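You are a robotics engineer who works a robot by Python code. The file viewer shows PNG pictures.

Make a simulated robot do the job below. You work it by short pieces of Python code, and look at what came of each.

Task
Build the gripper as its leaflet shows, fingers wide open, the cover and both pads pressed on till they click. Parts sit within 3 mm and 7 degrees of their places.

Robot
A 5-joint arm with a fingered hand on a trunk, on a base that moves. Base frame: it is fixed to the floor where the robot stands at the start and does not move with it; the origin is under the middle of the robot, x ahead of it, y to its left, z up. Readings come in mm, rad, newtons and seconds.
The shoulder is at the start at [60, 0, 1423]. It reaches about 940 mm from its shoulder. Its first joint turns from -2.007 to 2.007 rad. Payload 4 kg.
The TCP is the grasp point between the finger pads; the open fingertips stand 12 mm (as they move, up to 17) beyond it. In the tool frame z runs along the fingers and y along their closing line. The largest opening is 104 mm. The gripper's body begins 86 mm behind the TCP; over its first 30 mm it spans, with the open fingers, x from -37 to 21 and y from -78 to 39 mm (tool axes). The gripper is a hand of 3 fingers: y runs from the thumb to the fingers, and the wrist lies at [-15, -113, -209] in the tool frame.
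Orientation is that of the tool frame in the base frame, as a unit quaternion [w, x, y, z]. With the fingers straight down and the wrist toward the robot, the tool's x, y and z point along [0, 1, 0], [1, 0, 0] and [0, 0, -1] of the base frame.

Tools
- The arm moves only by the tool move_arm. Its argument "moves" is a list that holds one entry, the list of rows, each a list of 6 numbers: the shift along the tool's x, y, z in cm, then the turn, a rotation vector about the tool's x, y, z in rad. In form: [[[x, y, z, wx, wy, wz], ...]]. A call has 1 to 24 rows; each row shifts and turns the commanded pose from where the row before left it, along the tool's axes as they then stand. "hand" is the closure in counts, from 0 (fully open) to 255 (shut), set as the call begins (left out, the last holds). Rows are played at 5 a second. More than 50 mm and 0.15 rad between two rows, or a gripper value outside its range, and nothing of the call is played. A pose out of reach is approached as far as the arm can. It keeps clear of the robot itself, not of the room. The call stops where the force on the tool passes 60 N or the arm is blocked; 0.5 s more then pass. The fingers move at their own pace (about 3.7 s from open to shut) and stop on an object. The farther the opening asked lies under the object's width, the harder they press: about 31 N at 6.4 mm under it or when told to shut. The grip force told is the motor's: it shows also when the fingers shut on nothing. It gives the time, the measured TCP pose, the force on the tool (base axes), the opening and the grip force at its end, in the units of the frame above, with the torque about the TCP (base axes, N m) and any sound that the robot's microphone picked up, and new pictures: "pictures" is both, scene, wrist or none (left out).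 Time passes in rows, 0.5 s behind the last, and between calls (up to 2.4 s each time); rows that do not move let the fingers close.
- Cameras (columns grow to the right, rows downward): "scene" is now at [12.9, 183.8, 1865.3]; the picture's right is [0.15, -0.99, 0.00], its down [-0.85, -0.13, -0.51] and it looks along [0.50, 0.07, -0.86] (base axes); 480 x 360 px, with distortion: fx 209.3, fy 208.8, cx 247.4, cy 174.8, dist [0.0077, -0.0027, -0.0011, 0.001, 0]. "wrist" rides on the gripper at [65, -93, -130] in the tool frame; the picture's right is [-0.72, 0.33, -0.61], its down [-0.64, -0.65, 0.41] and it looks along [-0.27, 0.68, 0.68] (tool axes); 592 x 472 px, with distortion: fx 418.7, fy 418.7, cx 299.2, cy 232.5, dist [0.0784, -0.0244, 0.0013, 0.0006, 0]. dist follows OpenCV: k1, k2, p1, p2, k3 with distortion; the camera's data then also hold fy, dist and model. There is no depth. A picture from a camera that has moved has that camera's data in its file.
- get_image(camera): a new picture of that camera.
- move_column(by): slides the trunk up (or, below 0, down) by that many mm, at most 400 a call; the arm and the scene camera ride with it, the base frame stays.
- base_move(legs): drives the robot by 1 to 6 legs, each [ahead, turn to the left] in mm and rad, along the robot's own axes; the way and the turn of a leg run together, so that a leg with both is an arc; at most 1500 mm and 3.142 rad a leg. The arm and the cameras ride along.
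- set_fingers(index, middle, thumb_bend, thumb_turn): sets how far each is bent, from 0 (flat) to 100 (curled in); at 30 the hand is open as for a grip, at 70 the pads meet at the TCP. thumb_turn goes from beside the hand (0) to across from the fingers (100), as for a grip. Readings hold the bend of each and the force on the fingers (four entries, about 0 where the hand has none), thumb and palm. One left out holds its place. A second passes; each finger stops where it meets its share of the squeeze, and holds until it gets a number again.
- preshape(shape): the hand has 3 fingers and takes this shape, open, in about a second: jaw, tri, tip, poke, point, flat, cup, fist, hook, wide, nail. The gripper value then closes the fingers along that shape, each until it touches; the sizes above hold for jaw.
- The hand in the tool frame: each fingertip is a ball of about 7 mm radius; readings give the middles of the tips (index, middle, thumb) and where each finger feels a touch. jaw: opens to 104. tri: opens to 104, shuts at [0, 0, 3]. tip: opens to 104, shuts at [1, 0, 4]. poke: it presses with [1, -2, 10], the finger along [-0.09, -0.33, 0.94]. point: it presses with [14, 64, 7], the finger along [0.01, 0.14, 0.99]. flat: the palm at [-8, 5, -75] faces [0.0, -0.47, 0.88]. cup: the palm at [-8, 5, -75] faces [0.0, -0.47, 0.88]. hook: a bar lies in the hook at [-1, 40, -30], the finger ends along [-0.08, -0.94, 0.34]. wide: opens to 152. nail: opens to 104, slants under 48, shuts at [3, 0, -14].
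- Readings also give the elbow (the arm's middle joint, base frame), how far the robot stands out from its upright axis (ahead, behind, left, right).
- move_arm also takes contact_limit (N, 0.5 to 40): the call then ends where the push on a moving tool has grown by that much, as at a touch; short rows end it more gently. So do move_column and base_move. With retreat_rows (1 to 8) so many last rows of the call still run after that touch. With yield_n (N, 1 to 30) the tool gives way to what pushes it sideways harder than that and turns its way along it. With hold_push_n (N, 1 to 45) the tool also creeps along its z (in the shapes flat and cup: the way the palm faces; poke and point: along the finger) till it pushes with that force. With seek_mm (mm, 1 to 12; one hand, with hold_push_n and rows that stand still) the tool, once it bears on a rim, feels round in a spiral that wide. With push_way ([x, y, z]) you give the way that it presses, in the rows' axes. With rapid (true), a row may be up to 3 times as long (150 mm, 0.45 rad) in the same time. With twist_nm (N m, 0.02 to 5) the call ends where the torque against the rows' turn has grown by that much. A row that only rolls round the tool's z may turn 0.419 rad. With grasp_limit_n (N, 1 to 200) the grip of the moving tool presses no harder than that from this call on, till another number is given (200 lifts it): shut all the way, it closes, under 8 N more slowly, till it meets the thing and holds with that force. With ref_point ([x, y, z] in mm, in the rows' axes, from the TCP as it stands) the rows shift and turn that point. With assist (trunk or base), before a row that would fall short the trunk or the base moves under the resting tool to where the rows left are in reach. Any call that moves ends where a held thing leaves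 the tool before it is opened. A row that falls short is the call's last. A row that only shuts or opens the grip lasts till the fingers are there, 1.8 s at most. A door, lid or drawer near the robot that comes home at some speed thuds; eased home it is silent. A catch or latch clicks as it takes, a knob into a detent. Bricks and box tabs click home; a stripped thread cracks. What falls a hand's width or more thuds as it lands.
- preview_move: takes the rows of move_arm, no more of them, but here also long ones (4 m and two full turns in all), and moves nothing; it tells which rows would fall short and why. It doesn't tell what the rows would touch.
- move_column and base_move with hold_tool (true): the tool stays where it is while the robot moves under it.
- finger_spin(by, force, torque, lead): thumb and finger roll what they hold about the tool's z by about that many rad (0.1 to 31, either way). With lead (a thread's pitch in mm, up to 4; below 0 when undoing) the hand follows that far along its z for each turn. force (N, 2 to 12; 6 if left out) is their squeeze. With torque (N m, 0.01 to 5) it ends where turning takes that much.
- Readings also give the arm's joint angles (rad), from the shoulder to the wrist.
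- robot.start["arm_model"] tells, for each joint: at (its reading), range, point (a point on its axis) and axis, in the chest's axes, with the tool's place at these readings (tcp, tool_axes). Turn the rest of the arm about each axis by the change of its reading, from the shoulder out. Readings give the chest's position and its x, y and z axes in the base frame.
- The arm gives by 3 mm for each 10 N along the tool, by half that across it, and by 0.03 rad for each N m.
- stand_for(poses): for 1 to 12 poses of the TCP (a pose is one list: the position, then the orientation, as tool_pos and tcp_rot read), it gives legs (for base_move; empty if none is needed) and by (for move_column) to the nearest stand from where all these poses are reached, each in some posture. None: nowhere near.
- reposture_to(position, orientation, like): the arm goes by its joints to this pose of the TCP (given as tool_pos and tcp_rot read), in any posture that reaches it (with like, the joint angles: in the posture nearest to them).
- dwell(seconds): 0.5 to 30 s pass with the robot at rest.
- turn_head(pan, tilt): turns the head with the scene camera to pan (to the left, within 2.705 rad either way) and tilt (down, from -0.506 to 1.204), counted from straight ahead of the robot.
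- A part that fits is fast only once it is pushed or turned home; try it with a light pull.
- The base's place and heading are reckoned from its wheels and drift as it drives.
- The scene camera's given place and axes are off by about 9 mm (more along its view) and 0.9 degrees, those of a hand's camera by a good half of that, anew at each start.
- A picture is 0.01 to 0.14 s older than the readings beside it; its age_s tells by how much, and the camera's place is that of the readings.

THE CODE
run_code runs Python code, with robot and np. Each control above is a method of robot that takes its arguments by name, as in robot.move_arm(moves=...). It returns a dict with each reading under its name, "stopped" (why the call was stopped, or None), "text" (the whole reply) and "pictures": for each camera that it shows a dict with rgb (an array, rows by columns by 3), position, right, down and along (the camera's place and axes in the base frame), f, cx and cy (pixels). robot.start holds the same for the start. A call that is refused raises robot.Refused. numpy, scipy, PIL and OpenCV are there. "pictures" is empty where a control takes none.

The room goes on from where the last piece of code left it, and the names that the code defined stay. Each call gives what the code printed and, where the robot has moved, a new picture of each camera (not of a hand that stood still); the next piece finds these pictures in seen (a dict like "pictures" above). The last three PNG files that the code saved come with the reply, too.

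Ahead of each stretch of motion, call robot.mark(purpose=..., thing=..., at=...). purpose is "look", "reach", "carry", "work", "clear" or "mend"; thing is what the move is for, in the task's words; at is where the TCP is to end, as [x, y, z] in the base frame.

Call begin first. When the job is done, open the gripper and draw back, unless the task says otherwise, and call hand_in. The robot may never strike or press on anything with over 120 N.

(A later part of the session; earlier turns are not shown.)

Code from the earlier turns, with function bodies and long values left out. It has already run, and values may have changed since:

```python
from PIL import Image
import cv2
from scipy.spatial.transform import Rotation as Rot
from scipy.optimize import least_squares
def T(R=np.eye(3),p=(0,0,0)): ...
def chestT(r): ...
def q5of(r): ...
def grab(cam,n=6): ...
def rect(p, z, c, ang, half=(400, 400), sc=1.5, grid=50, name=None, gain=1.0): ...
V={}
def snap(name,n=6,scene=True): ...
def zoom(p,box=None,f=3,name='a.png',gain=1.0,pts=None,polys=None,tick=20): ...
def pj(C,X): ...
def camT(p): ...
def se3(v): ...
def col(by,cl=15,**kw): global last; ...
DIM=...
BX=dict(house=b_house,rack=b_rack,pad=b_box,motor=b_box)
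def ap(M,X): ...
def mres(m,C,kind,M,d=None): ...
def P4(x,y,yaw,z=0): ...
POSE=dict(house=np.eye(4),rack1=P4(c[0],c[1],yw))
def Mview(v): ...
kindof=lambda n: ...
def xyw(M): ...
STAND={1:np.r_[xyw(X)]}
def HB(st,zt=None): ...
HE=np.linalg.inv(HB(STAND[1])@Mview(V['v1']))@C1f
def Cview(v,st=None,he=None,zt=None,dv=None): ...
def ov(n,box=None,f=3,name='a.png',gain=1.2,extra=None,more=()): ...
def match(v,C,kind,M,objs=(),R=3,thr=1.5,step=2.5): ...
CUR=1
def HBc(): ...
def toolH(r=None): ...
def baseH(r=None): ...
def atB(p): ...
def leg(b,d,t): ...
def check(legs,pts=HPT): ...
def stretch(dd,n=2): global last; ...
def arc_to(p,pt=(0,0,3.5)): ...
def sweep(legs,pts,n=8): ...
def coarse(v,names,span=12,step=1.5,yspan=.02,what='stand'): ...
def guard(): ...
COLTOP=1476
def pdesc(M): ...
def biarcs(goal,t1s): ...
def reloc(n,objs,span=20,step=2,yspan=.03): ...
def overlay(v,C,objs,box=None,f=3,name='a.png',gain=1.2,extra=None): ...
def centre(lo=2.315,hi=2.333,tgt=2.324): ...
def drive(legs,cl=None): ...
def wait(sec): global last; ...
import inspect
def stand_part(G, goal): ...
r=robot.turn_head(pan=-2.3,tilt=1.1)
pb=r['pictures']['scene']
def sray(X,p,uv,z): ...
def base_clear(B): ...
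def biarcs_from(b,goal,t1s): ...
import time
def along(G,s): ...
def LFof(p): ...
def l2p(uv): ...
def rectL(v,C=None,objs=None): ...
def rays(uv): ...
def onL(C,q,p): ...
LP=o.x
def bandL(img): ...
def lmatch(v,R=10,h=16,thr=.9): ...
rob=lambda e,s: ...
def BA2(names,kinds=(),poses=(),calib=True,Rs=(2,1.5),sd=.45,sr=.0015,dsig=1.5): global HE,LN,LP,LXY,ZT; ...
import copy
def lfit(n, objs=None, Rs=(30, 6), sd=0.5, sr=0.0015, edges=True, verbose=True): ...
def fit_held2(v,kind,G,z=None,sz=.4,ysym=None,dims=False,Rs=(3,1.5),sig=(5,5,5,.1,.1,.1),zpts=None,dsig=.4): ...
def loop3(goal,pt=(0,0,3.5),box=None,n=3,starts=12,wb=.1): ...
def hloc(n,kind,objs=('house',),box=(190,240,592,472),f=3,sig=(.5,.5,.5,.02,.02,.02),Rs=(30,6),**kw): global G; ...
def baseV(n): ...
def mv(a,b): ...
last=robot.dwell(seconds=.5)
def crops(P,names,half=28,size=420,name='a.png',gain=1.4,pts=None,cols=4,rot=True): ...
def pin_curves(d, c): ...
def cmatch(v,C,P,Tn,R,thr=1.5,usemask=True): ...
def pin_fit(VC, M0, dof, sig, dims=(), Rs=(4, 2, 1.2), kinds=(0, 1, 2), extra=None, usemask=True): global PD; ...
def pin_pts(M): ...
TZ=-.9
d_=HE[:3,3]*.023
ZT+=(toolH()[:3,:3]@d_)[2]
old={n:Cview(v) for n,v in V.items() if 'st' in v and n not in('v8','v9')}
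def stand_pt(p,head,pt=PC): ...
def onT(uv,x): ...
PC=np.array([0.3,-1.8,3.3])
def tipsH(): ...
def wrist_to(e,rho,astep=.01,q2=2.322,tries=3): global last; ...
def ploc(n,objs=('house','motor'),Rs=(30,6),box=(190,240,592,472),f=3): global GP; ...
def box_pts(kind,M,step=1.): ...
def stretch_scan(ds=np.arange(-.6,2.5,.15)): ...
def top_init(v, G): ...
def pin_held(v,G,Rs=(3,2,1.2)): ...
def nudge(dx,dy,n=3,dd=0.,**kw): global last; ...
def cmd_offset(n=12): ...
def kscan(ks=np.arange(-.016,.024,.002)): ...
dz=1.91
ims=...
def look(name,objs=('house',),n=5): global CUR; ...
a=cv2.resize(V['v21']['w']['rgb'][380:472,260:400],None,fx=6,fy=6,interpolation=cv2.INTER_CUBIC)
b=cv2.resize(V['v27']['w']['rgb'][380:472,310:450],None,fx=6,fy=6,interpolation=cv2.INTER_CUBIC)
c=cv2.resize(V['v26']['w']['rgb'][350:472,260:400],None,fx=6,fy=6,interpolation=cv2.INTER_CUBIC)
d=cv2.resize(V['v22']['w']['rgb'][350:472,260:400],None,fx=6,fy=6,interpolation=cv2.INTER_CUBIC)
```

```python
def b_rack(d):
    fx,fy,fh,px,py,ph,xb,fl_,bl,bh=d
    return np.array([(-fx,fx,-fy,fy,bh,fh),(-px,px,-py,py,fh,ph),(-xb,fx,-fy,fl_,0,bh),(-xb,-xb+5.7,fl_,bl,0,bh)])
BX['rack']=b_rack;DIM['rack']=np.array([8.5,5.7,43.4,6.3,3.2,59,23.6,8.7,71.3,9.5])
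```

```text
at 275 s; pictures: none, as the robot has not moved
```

```python
_match_prev=match
def match(v,C,kind,M,objs=(),R=3,thr=1.5,step=2.5):
    m=_match_prev(v,C,kind,M,objs,R,thr,step)
    if kind=='house' and len(m['I']): k=m['I']!=0;m={a:b[k] for a,b in m.items()}
    return m
POSE['rack3']=P4(*ap(Cview(V['v22'])@np.linalg.inv(HE),[0,0,3])[0,:2],np.radians(-5),TZ)
coarse(V['v22'],['rack3'],8,1,.12,'pose');coarse(V['v1'],['rack1'],3,.5,.02,'pose')
V['v21']['objs']=['rack3'];V['v22']['objs']=['house','rack3']
for n in ('v54','v56'): V[n]['objs']=['house','rack1']
V['v46']['objs']=['house']
for n in ('v29','v30','v32'): V[n]['objs']=['house','cover']
LV=['v1','v3','v5','v7','v21','v22','v29','v32','v33','v34','v35','v38','v43','v46','v50','v54']
print([lmatch(V[n],6) for n in LV])
BK2=copy.deepcopy((HE,ZT,STAND,DIM,POSE,LP,LXY))
t0=time.time();BA2(LV,kinds=('house','rack','pad'),poses=('rack1','rack3','pad1','cover'),calib=False,Rs=(2.5,1.5),sd=.7);print(time.time()-t0)
crops(ap(POSE['rack1'],[-8,30,22])[0],['v1','v34'],half=55,size=850,cols=2,gain=1.5,pts=box_pts('rack',POSE['rack1'],2))
crops(ap(POSE['rack3'],[-8,10,25])[0],['v21','v22'],half=40,size=850,cols=2,gain=1.5,pts=box_pts('rack',POSE['rack3'],1),name='b.png')
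```

```text
coarse 4.2 -0.06 [1. 0.]
coarse 6.5 -0.01 [0. 0.]
[169, 167, 168, 163, 19, 16, 168, 159, 170, 81, 87, 111, 111, 21, 128, 131]
lp [88.842 -0.046  0.525] +- [0.243 0.001 0.   ]
('dim', 'house') [ 47.795  89.705   3.886  28.807  67.538  52.84    4.379   5.197  42.419   2.839 -23.031  18.616  10.368  10.261 -30.069] +- 
('dim', 'rack') [ 8.73   5.731 43.113  6.154  3.178 58.878 24.132  7.993 71.61   9.351] +- 
('dim', 'pad') [10.638  8.466 17.419 12.326  8.476 22.194] +- 
('pose', 'rack1') [-95.721   4.121  -0.102] +- [0.179 0.131 0.003]
('pose', 'rack3') [ -91.83  -114.889   -0.134] +- [0.381 0.353 0.007]
('pose', 'pad1') [-82.672 111.891   0.088] +- [0.624 0.214 0.008]
('pose', 'cover') [ 210.422 -318.245    1.649] +- [0.791 0.684 0.003]
leaf med [0.03, 0.03, 0.03, 0.03, 0.02, 0.03, 0.04, 0.04, 0.03, 0.03, 0.03, 0.03, 0.03, 0.05, 0.03, 0.03]
v1 [-0.22  0.3  -0.12] [ 0.1  0.7 -0.8] [('house', 205, 0.22), ('rack1', 273, 0.11), ('pad1', 134, 0.1)]
v3 [-0.23 -0.28 -0.05] [ 1.1 -0.7  0.3] [('house', 155, 0.35), ('rack1', 267, 0.07), ('pad1', 153, 0.12)]
v5 [-0.31  0.16 -0.08] [ 0.  -0.7  1.3] [('house', 205, 0.23), ('rack1', 123, 0.17)]
v7 [ 0.17 -0.3   0.4 ] [-0.9 -0.3  0.5] [('house', 197, 0.24), ('rack1', 66, 0.15)]
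v21 [-0.08 -0.01  0.02] [ 0.1 -0.5  0.2] [('rack3', 105, 0.26)]
v22 [ 0.84  0.05 -0.18] [-0.2  1.  -0.5] [('house', 71, 0.22), ('rack3', 182, 0.29)]
v29 [-0.16 -0.63  0.42] [ 0.1  1.1 -1.1] [('house', 205, 0.25), ('cover', 97, 0.25)]
v32 [-0.32  0.26 -0.45] [ 0.2  0.5 -0.7] [('house', 39, 0.53), ('cover', 308, 0.12)]
v33 [-0.57  0.31  0.26] [-0.4  0.   2. ] [('house', 202, 0.24)]
v34 [-0.6  -0.04  0.13] [ 0.1 -1.4 -0. ] [('house', 118, 0.22), ('rack1', 135, 0.13)]
v35 [-0.71 -0.04  0.15] [-0.1 -1.1 -0.7] [('house', 132, 0.19), ('rack1', 79, 0.14)]
v38 [ 1.41  0.08 -0.31] [-0.3 -0.3 -1.3] [('house', 87, 0.25)]
v43 [-0.7  -0.04  0.15] [-0.2 -0.5 -0.9] [('house', 112, 0.15)]
v46 [ 0.58  0.03 -0.13] [-0.2  0.7 -0.8] [('house', 66, 0.19)]
v50 [ 1.32  0.01 -0.29] [-0.2  2.1 -0.7] [('house', 112, 0.21)]
v54 [-0.43 -0.    0.1 ] [0.1 0.1 0.5] [('house', 122, 0.18), ('rack1', 33, 0.29)]
57.498618364334106
at 275 s; pictures: a.png, b.png
```

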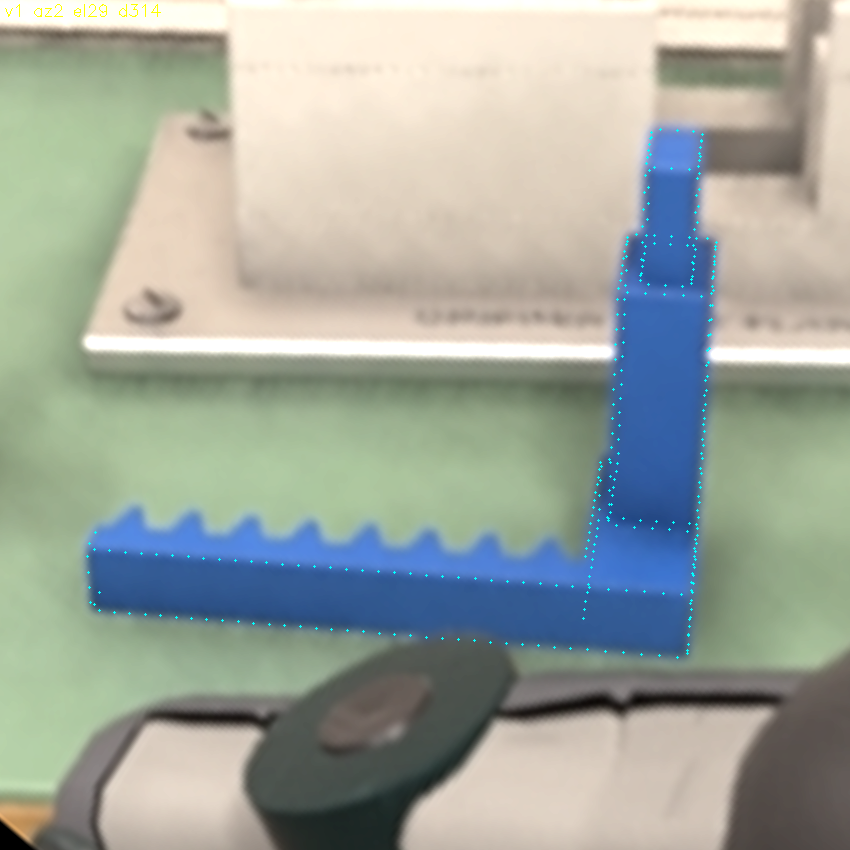

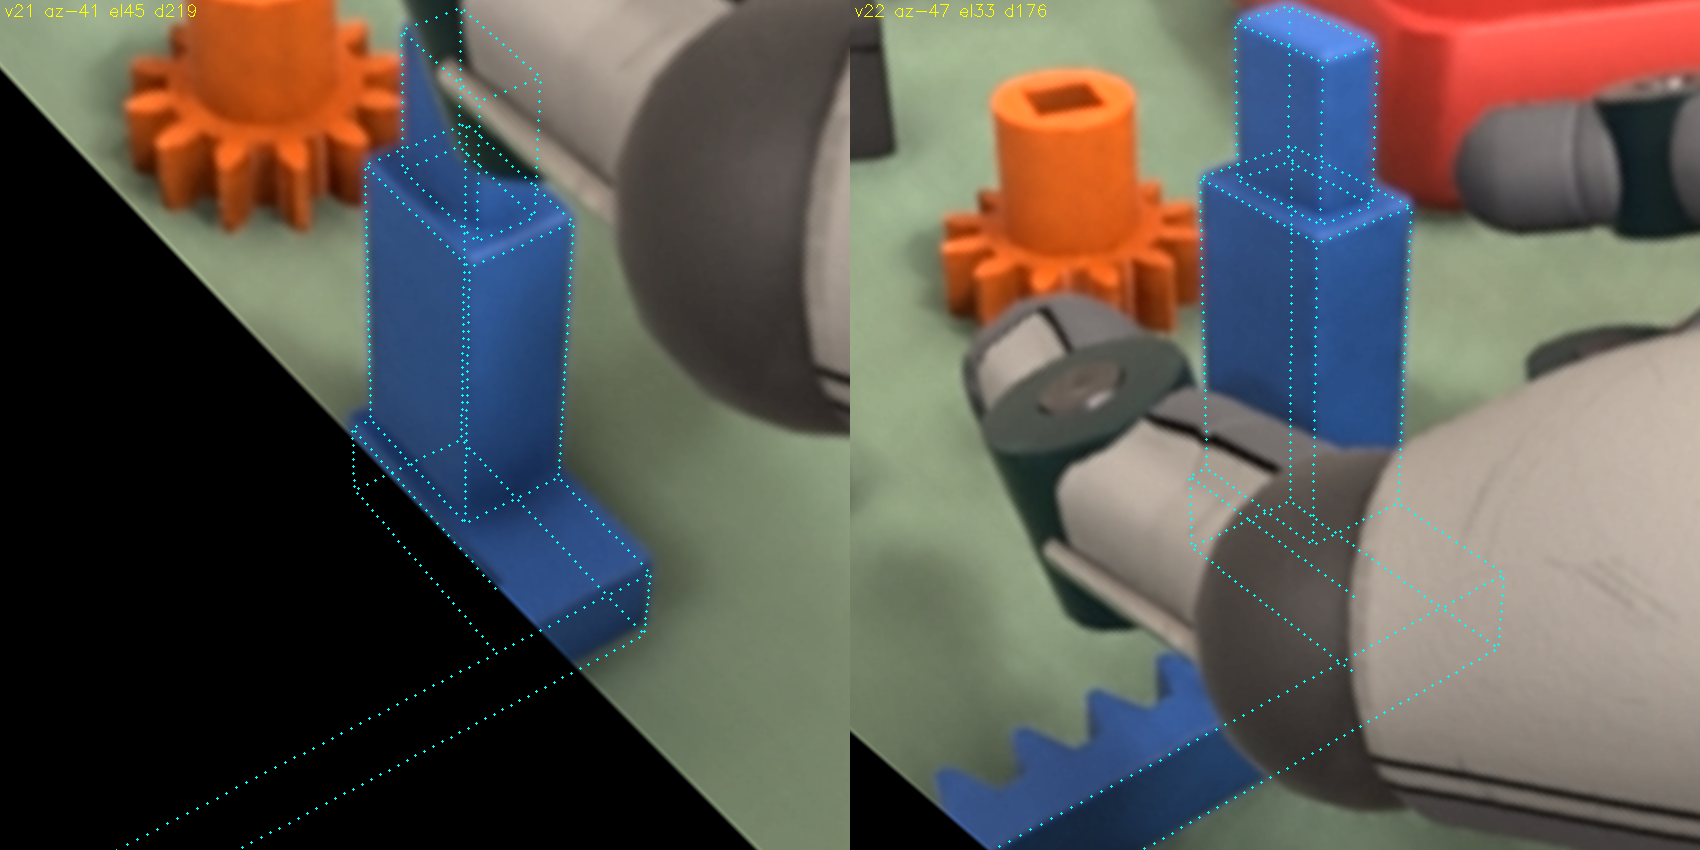

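```python
def rectP(v,C,M,z,xr,yr,sc=12,grid=5,gain=1.5):
    ys=np.arange(yr[1],yr[0],-1/sc);xs=np.arange(xr[1],xr[0],-1/sc);X=np.stack([*np.meshgrid(xs,ys,indexing='ij'),np.full((len(xs),len(ys)),float(z))],-1)
    U=pj(C,ap(M,X.reshape(-1,3))).reshape(len(xs),len(ys),2).astype(np.float32);im=np.clip(cv2.remap(v['w']['rgb'],U[...,0],U[...,1],cv2.INTER_CUBIC)*gain,0,255).astype(np.uint8);o=im.copy()
    for y in np.arange(np.ceil(yr[0]/grid)*grid,yr[1],grid): c=int((yr[1]-y)*sc);cv2.line(o,(c,0),(c,len(xs)),(255,255,0),1);cv2.putText(im,'%d'%y,(c+1,12),0,.4,(255,0,0),1);cv2.putText(o,'%d'%y,(c+1,12),0,.4,(255,0,0),1)
    for x in np.arange(np.ceil(xr[0]/grid)*grid,xr[1],grid): c=int((xr[1]-x)*sc);cv2.line(o,(0,c),(len(ys),c),(255,255,0),1);cv2.putText(im,'%d'%x,(1,c-1),0,.4,(255,0,0),1);cv2.putText(o,'%d'%x,(1,c-1),0,.4,(255,0,0),1)
    return cv2.addWeighted(im,.6,o,.4,0)
Image.fromarray(np.vstack([rectP(V[n],Cview(V[n]),POSE[k],9.35,(-28,-5),(-8,76),18) for n,k in (('v1','rack1'),('v3','rack1'),('v22','rack3'))])).save('a.png')
im=rectL(V['v44'])[0];Image.fromarray(cv2.resize(np.clip(im[425:545,640:845]*1.3,0,255).astype(np.uint8),None,fx=7,fy=7,interpolation=cv2.INTER_CUBIC)).save('b.png')
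```

```text
at 275 s; pictures: a.png, b.png
```

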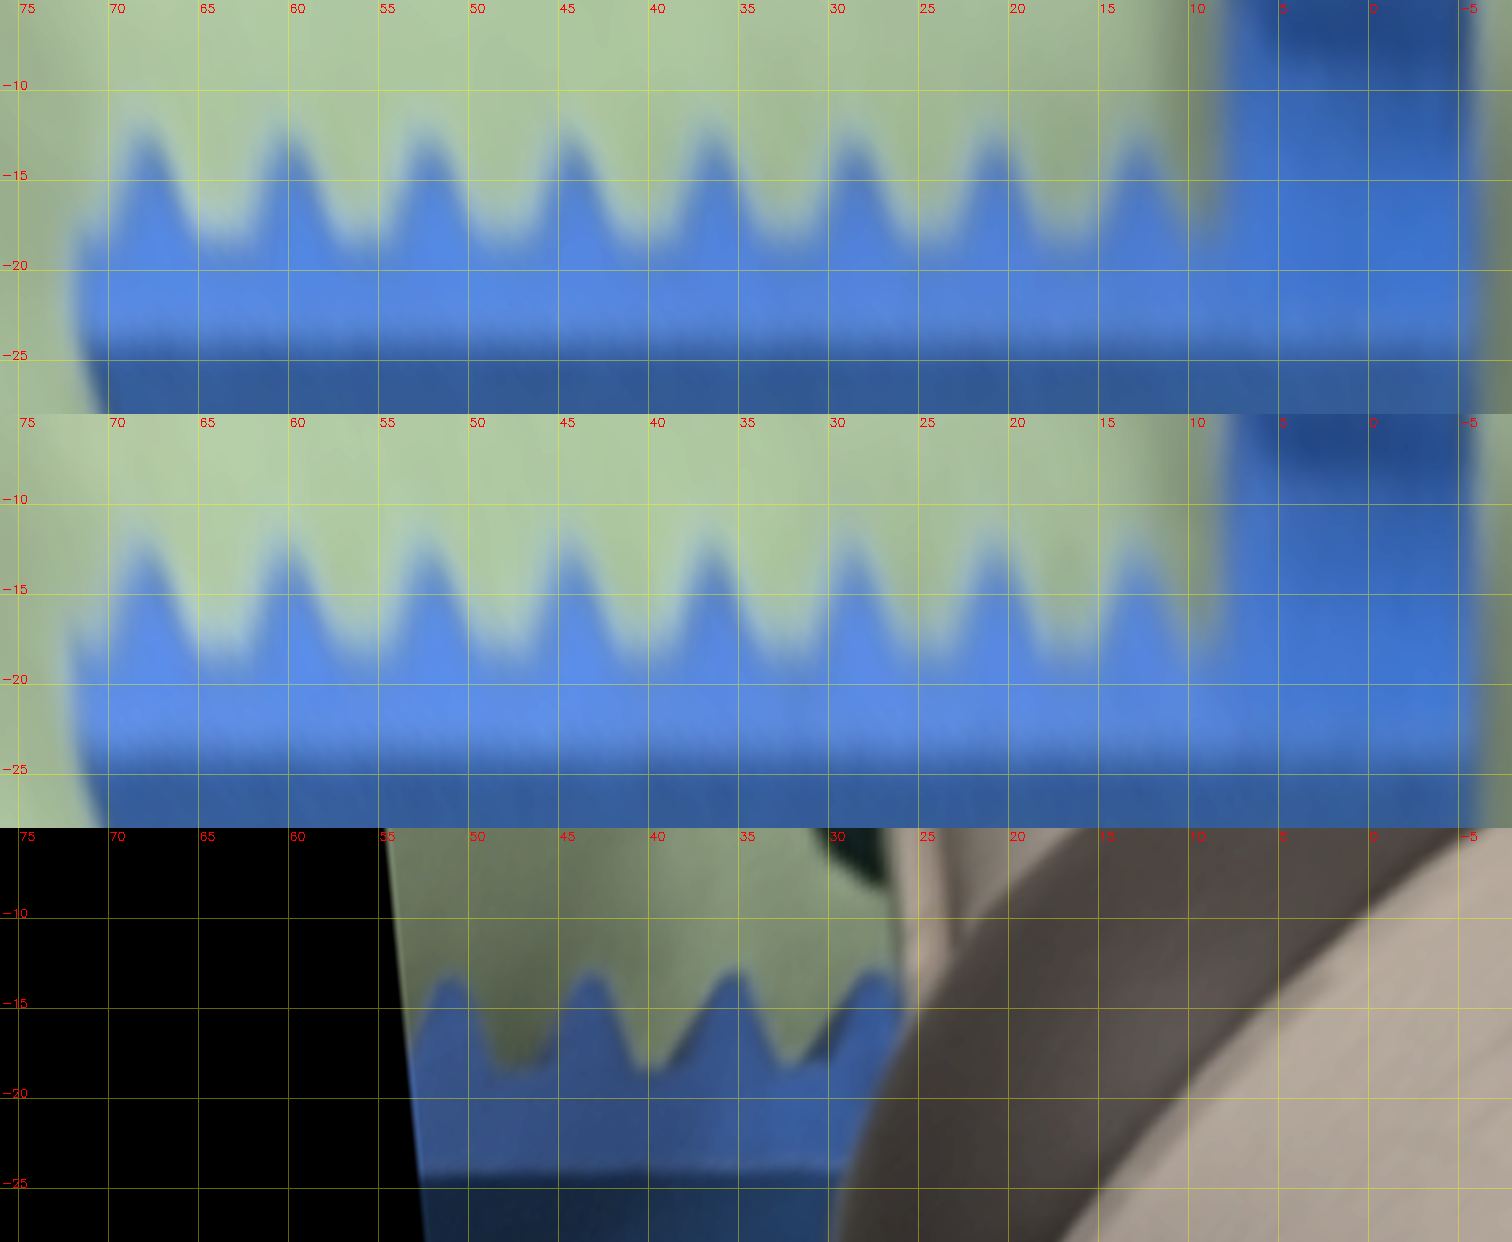

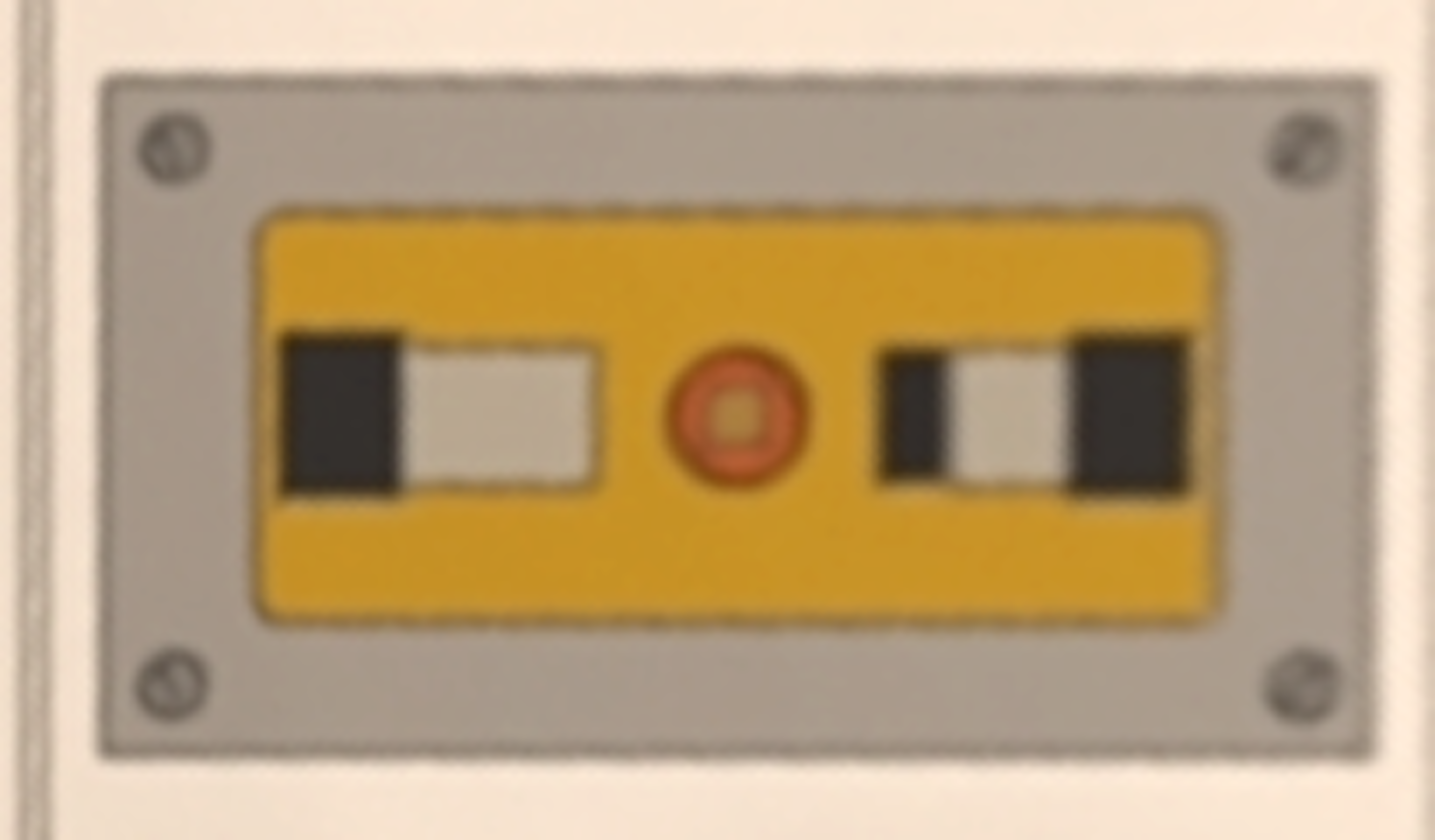

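```python
print([(n,v['r']['head pan, tilt']) for n,v in V.items() if v.get('s') is not None])
def sceneV(p,X,c,half,sc,z,name,grid=100):
    p=dict(p);p.update(position=X[:3,3],right=X[:3,0],down=X[:3,1],along=X[:3,2]);rect(p,z,np.array(c,float),0,half,sc,grid,name,1.4)
lfit('v57')
p=grab('scene',4);X=HBc()@camT(p);sceneV(p,X,(-500,700),(600,700),1,-ZT,'a.png')
zoom(p,None,3,'b.png',1.3)
for hd in (-5,0,5,10): print(hd,stand_pt((-108,265),np.radians(hd)))
```

```text
[('v1', [1.201, 0.949]), ('v2', [1.201, 0.949]), ('v3', [1.201, 0.949]), ('v4', [1.201, 0.949]), ('v5', [1.201, 0.949])]
v57 leaf 138 0.04 [('house', 98, 0.16)] dv [-2.2 -0.   0.5] xyz [-3.   2.1 92.9] head 30.1 e 12.6 rho 0.4 shift [0.4 0.1 1.1]
-5 [-592.545  738.391   -1.992]
0 [-631.96   694.359   -1.904]
5 [-667.387  647.059   -1.817]
10 [-698.557  596.851   -1.73 ]
at 275 s; pictures: a.png, b.png
```

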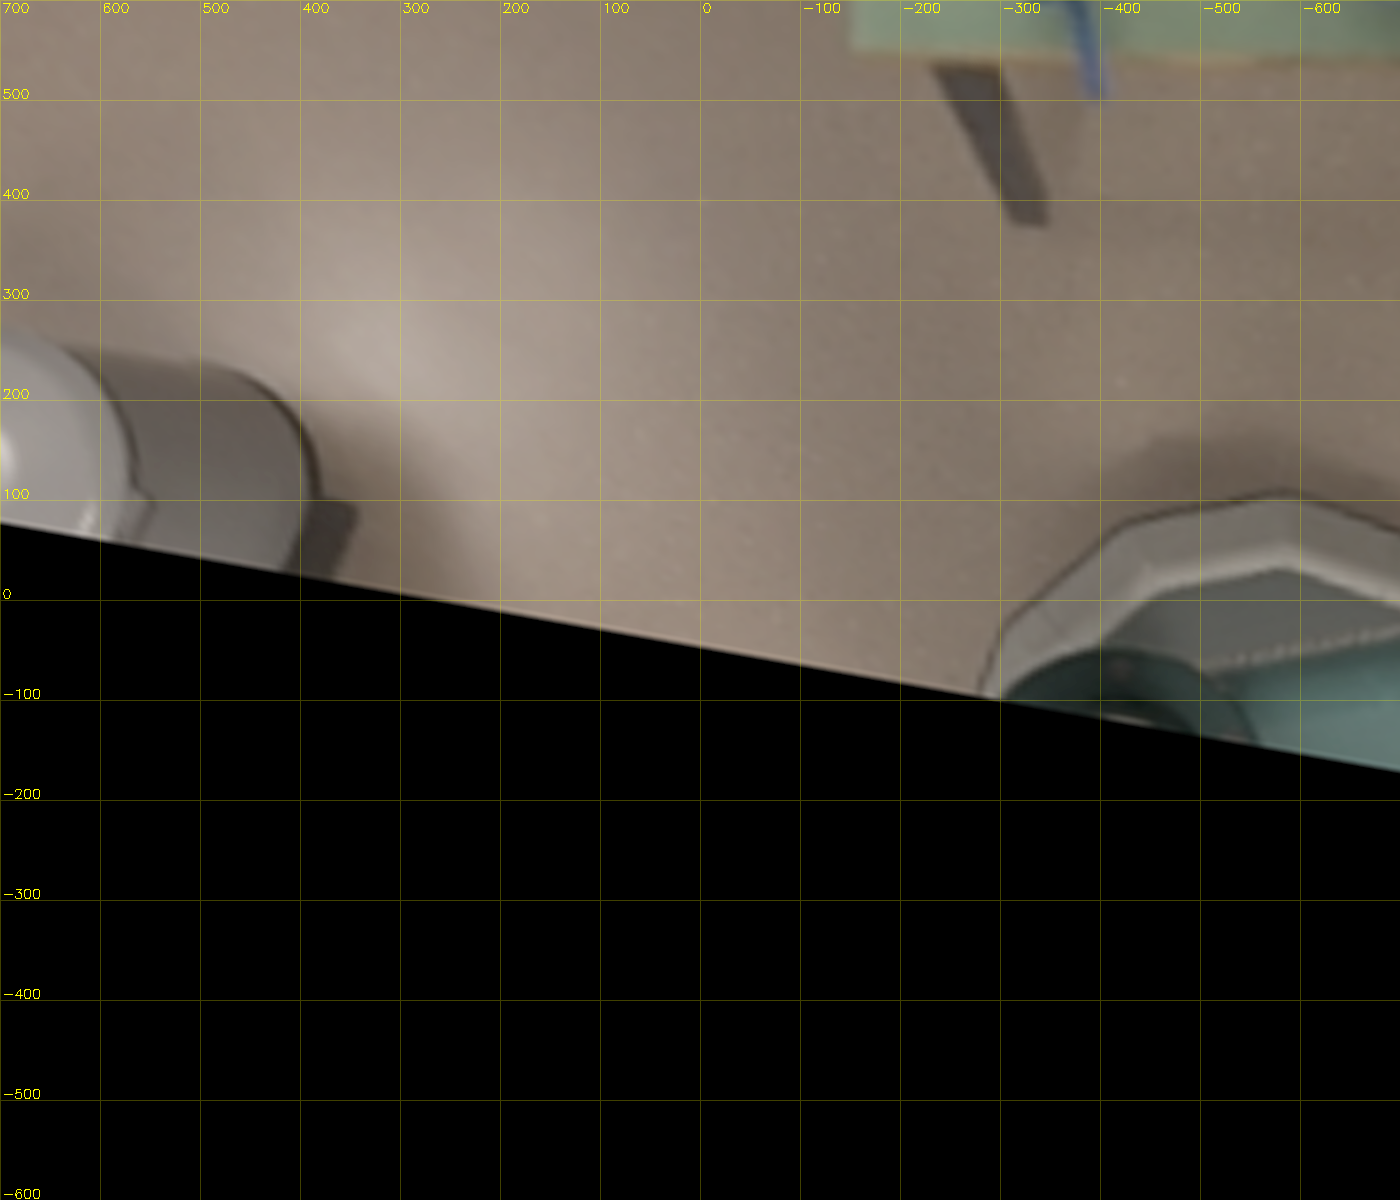

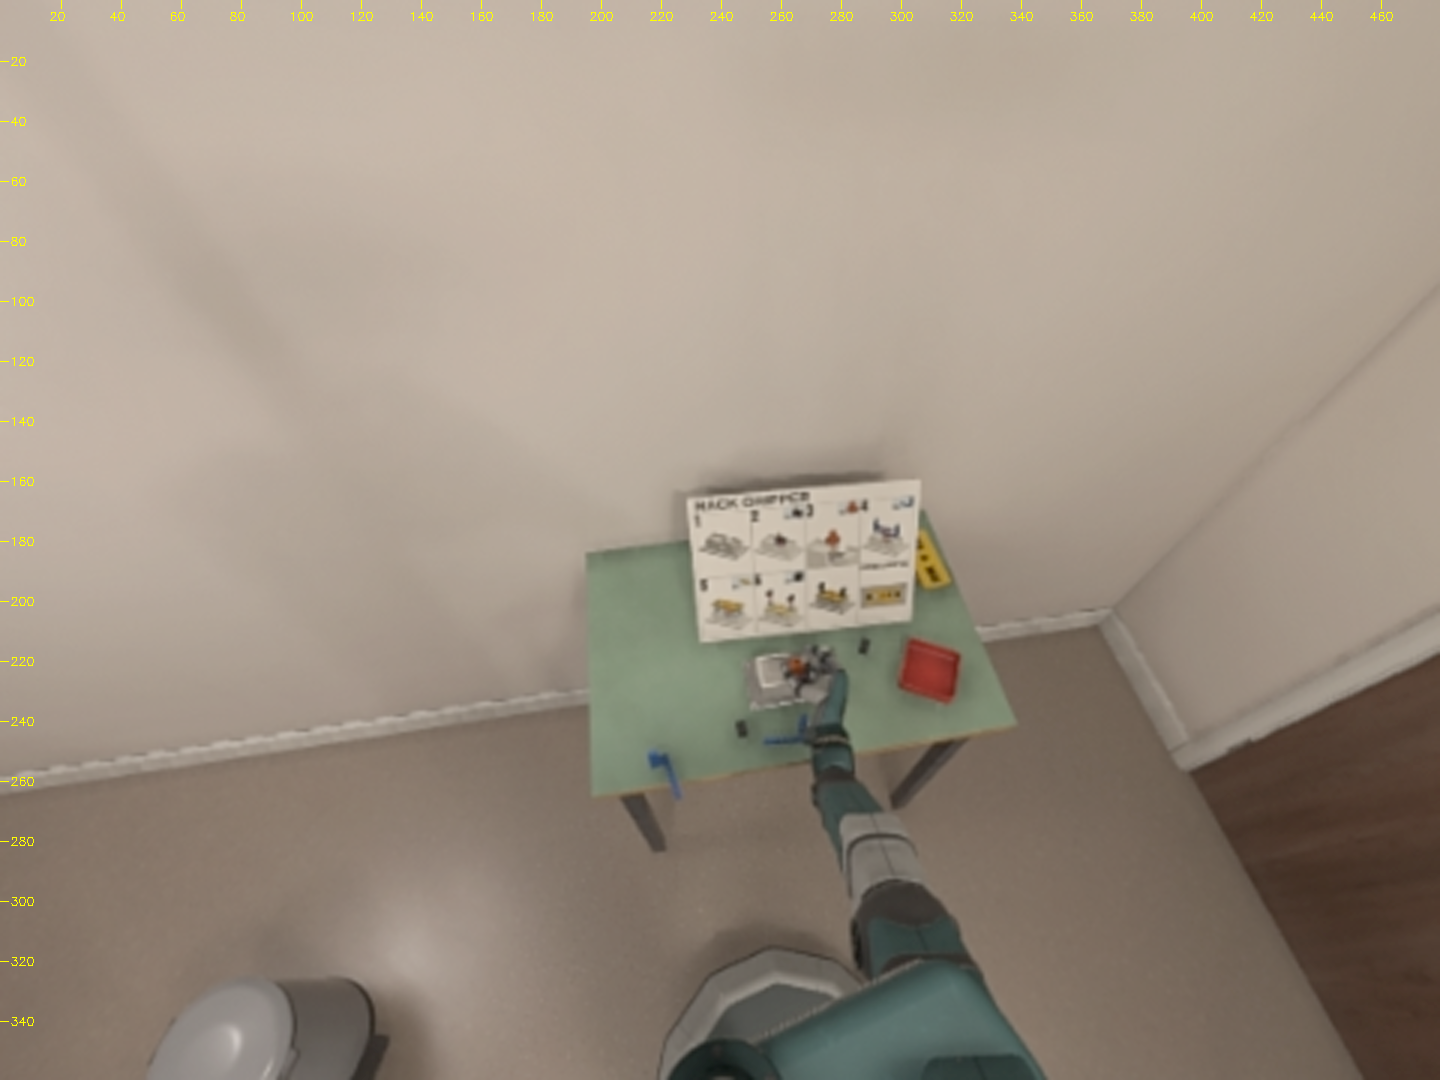

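```python
Xb=np.linalg.inv(P4(r['chest position'][0],r['chest position'][1],np.arctan2(chestT(r)[1,0],chestT(r)[0,0])))@camT(pb);print(Xb[:3,3])
for z in (1450,1550,1650): print(z,[sray(Xb,pb,uv,z)[:2].round(0).tolist() for uv in ((158,212),(191,190),(252,268),(219,300))])
v=V['v1'];p=v['s'];X=HB(STAND[v['st']])@camT(p);zoom(p,None,3,'b.png',1.3)
rk=POSE['rack2'];print(xyw(rk))
st=stand_pt((-108,265),np.radians(5));pre=leg(st,-30,-.06);print(baseH(),st,pre)
for L in biarcs(st,np.arange(-.8,.5,.1)):
    S=sweep(L,PC[None],8)[:,0]
    print('  ',L.round(3).tolist(),np.round(check(L)),S.min(0).round(0),S.max(0).round(0))
```

```text
[-106.201  121.937 1914.1  ]
1450 [[-48.0, -120.0], [-135.0, -114.0], [-129.0, 110.0], [-45.0, 109.0]]
1550 [[-60.0, -67.0], [-129.0, -64.0], [-124.0, 112.0], [-58.0, 112.0]]
1650 [[-73.0, -15.0], [-123.0, -13.0], [-119.0, 115.0], [-71.0, 115.0]]
[-107.621  264.893    1.659]
[-670.044  114.747   -1.378] [-667.387  647.059   -1.817] [-659.201  675.916   -1.877]
   [[-1028.922, -0.8], [494.753, 0.361]] [-412.  104.] [-110.    5.   95.] [ -1. 539.  95.]
   [[-907.356, -0.7], [372.781, 0.261]] [-307.  104.] [-109.    5.   95.] [ -1. 478.  95.]
   [[-785.695, -0.6], [250.718, 0.161]] [-191.  104.] [-108.    5.   95.] [ -1. 416.  95.]
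   [[-663.941, -0.5], [128.566, 0.061]] [-100.  104.] [-108.    5.   95.] [ -1. 354.  95.]
   [[-542.096, -0.4], [6.324, -0.039]] [-71. 104.] [-108.    5.   95.] [ -1. 292.  95.]
   [[-420.159, -0.3], [-116.008, -0.139]] [-68. 104.] [-108.    5.   95.] [ -1. 264.  95.]
   [[-298.131, -0.2], [-238.429, -0.239]] [-68. 104.] [-108.    5.   95.] [ -1. 264.  95.]
   [[-176.014, -0.1], [-360.941, -0.339]] [-68. 104.] [-108.    5.   95.] [ -1. 264.  95.]
   [[-53.807, -0.0], [-483.544, -0.439]] [-68. 104.] [-108.    5.   95.] [ -1. 264.  95.]
   [[68.49, 0.1], [-606.237, -0.539]] [-68.  79.] [-108.    5.   95.] [ 23. 264.  95.]
   [[190.877, 0.2], [-729.024, -0.639]] [-68.  40.] [-108.  -42.   95.] [ 62. 264.  95.]
   [[313.353, 0.3], [-851.904, -0.739]] [-68.   0.] [-108.  -86.   95.] [106. 264.  95.]
   [[435.921, 0.4], [-974.878, -0.839]] [-68.   0.] [-108. -126.   95.] [154. 264.  95.]
at 275 s; pictures: b.png
```

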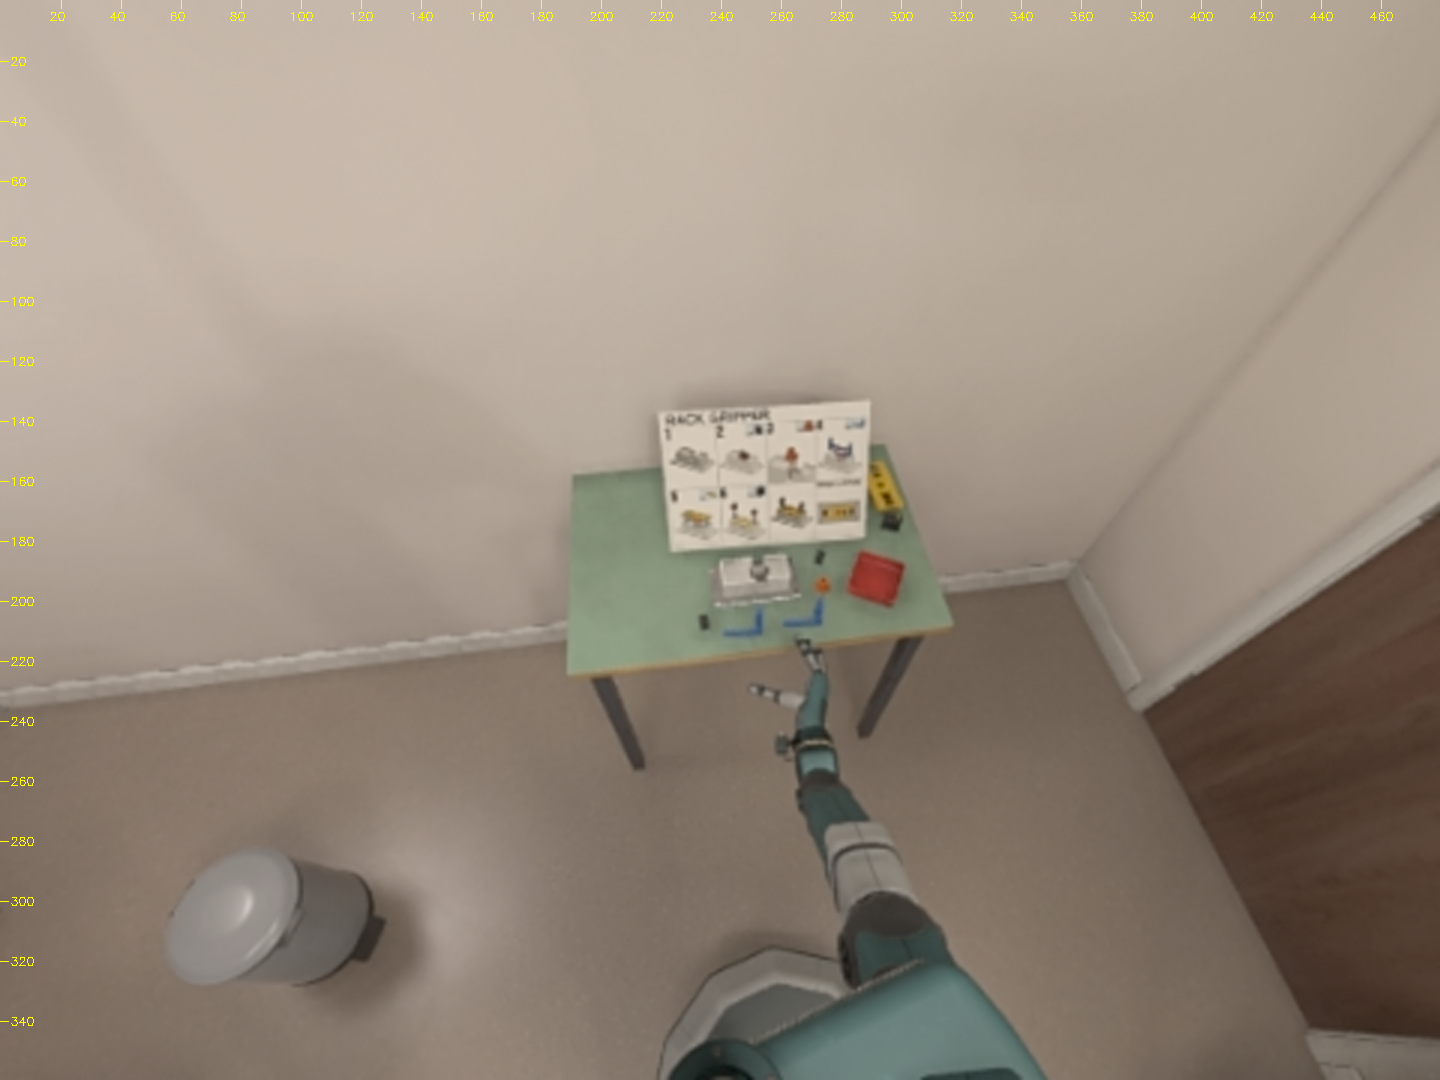

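```python
def base_clear(B):
    x,y,h=B[:,0],B[:,1],B[:,2]
    def rd(x0,x1,y0,y1): return np.hypot(np.maximum(np.maximum(x0-x,x-x1),0),np.maximum(np.maximum(y0-y,y-y1),0))
    def post(px,py,r):
        a=np.arctan2(py-y,px-x)-h;return np.hypot(px-x,py-y)-r-(290+36*np.sin(a)**4)
    return np.min([rd(-150,340,-372,380)-200,335-x-326,y+1170-326,post(-385,1205,185),post(-895,930,25),rd(-3000,-820,830,2000)-200,rd(-3000,-1070,-1300,-620)-326,post(-110,340,22),post(-110,-337,22)],0)
def centre(lo=2.315,hi=2.333,tgt=2.324):
    q=q5of(last)
    if lo<=q[1]<=hi: return
    dq=tgt-q[1];stretch(float(np.clip(dq*348*(q[2]-dq-.215)*.85,-.8,.8)),2)
robot.mark(purpose='reach',thing='rack (rear)',at=atB([-112,268,35]))
PC=np.array([0.,3.,2.6])
st=stand_pt((-112,266),np.radians(5.5));L=list(biarcs(st,[-.2]))[0];print(L,check(L))
drive(L)
v=look('v58',['house']);lfit('v58',Rs=(50,6));v['objs']=['house','rack1','pad1','rack2'];ov('v58',None,2)
```

```text
[[-325.09    -0.2  ]
 [-207.263   -0.23 ]] (np.float64(33.43523190307974), np.float64(104.49309210781101))
t 275.5 tcp [489.4, 305.3, 894.6] q [-1.246  2.288  0.387 -0.935  1.431] col 1477.0 F [-0.1, -0.1, 0.0] w 38.9 0.1 []
t 279.0 tcp [279.3, 491.1, 894.0] q [-1.246  2.29   0.38  -0.932  1.431] col 1474.9 F [0.4, 0.0, 0.4] w 38.9 0.0 []
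  base want [-674.7    643.163   -1.808] odom [-676.98   635.756   -1.799] xyz [-112.3  260.8   93.4] head 6.1 e 12.4 rho 0.5
v58 leaf 180 0.05 [('house', 156, 0.33)] dv [ 0.2  0.  -0. ] xyz [-113.9  257.7   93.6] head 5.4 e 12.5 rho 0.4 shift [ -1.5  -3.1 -11.3]
at 279 s; pictures: scene, wrist, a.png
```

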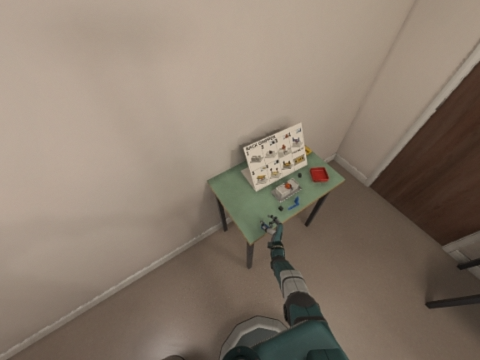

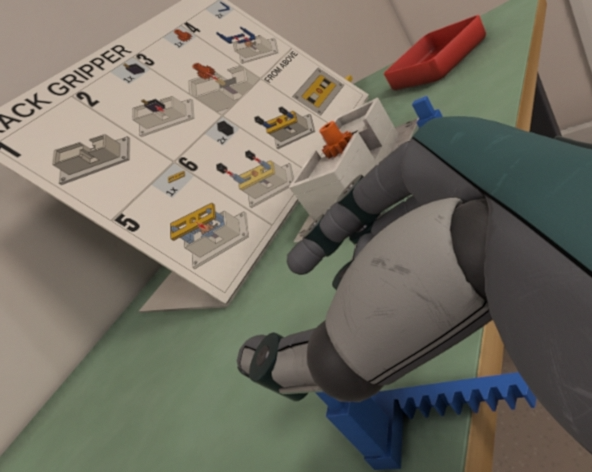

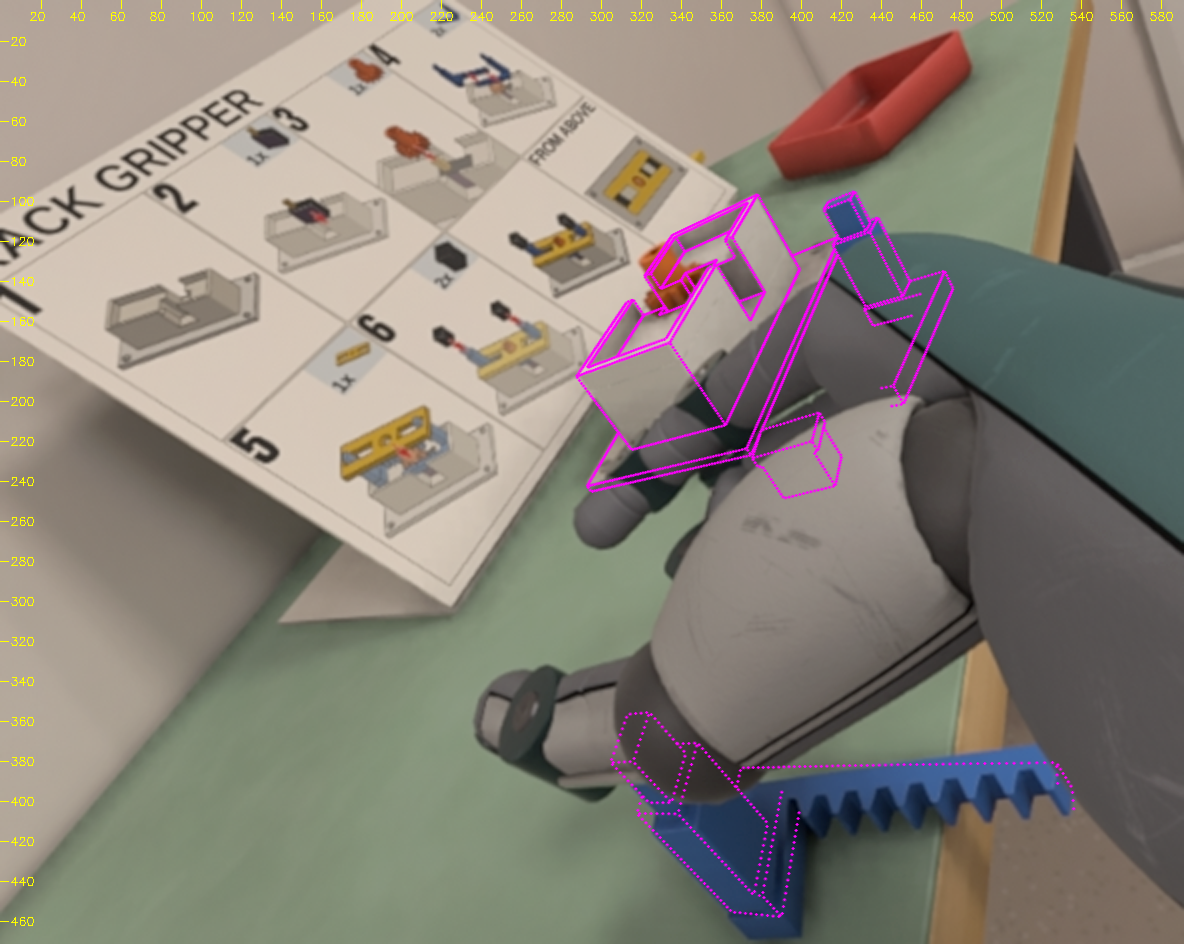

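```python
def centre(*a,**k): pass
def colto(z,cl=15,tries=2):
    for i in range(tries):
        by=min(z,COLTOP)-last['chest position'][2]
        if i and abs(by)<1.5: break
        if i: stretch(1.0,3)
        col(by,cl)
        if not guard(): break
    return not last['stopped']
def fit_pose(n,name,Rs=(4,2,1.2),dof=(0,1,5),sig=(9,9,9,.3,.3,.3)):
    v=V[n];C=Cview(v);kind=kindof(name);M0=POSE[name].copy();x=np.zeros(len(dof));dof=list(dof)
    def M(p): y=np.zeros(6);y[dof]=p;return M0@se3(y)
    for R in Rs:
        m=match(v,C,kind,M(x),[(kindof(k),POSE[k]) for k in v['objs'] if k!=name],R,step=1.)
        o=least_squares(lambda p:np.r_[rob(mres(m,C,kind,M(p)),.4)*.4,p/np.array(sig)[dof]],x,x_scale='jac');x=o.x
    POSE[name]=M(x);print(name,pdesc(POSE[name]),len(m['I']),np.median(abs(mres(m,C,kind,M(x))/m['w'])).round(2))
POSE['rack2']=P4(-111,271,np.radians(100),TZ)
coarse(v,['rack2'],6,1,.06,'pose');fit_pose('v58','rack2');ov('v58',(280,330,592,472),4)
print(arc_to(POSE['rack2'][:2,3],PC));kscan()
Image.fromarray(rectP(v,Cview(v),POSE['rack2'],9.35,(-28,-5),(-8,76),18)).save('b.png')
```

```text
coarse 4.3 0.03 [-1. -3.]
rack2 xyz [-112.8  268.4   -0.9] tilt(x,y) [0. 0.] yaw 102.4 218 0.17
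arc [-26.019  -0.021] final head 4.206936685020528
[array([-26.019,  -0.021])]
q2 2.29 ###########......... (np.float64(0.006), np.float64(0.022))
at 279 s; pictures: scene, wrist, a.png, b.png
```

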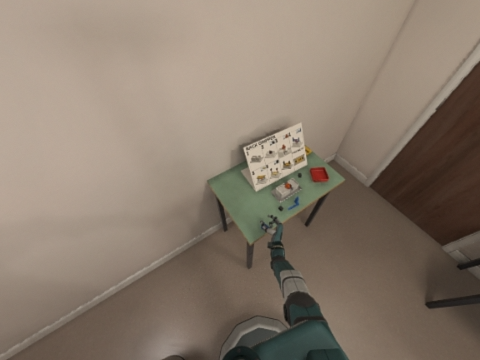

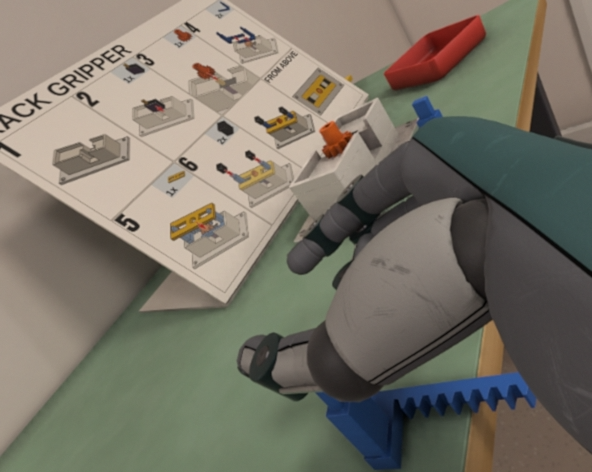

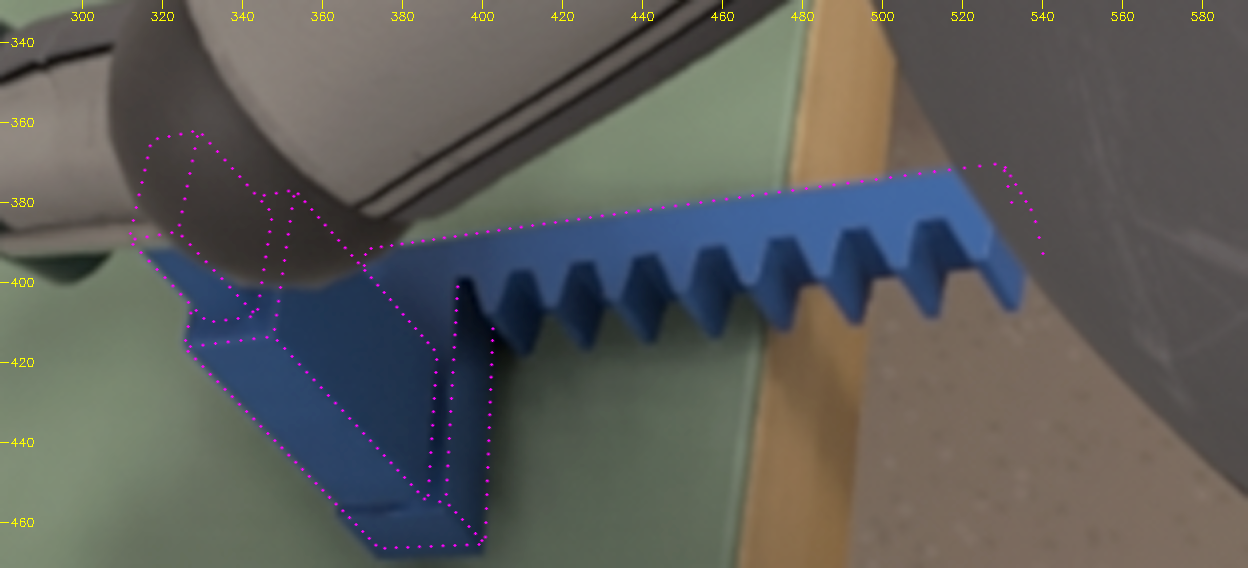

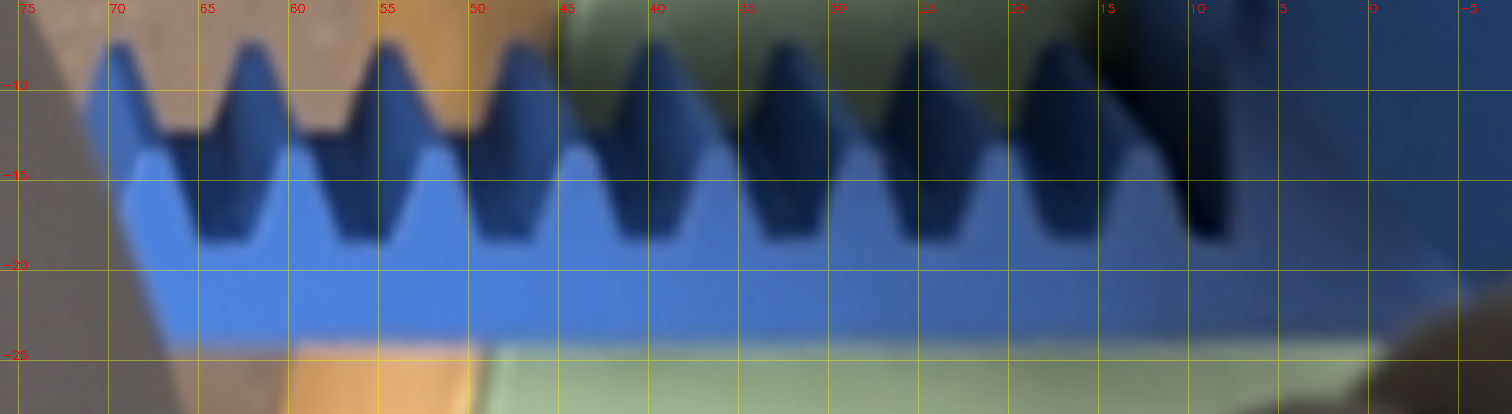

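```python
kscan(np.arange(0,.07,.003));cmd_offset(20)
```

```text
q2 2.29 ##........############## (np.float64(0.006), np.float64(0.027))
cmd-meas (H) [0.24 0.02 1.27] stretch -0.89
at 279 s; pictures: scene, wrist
```

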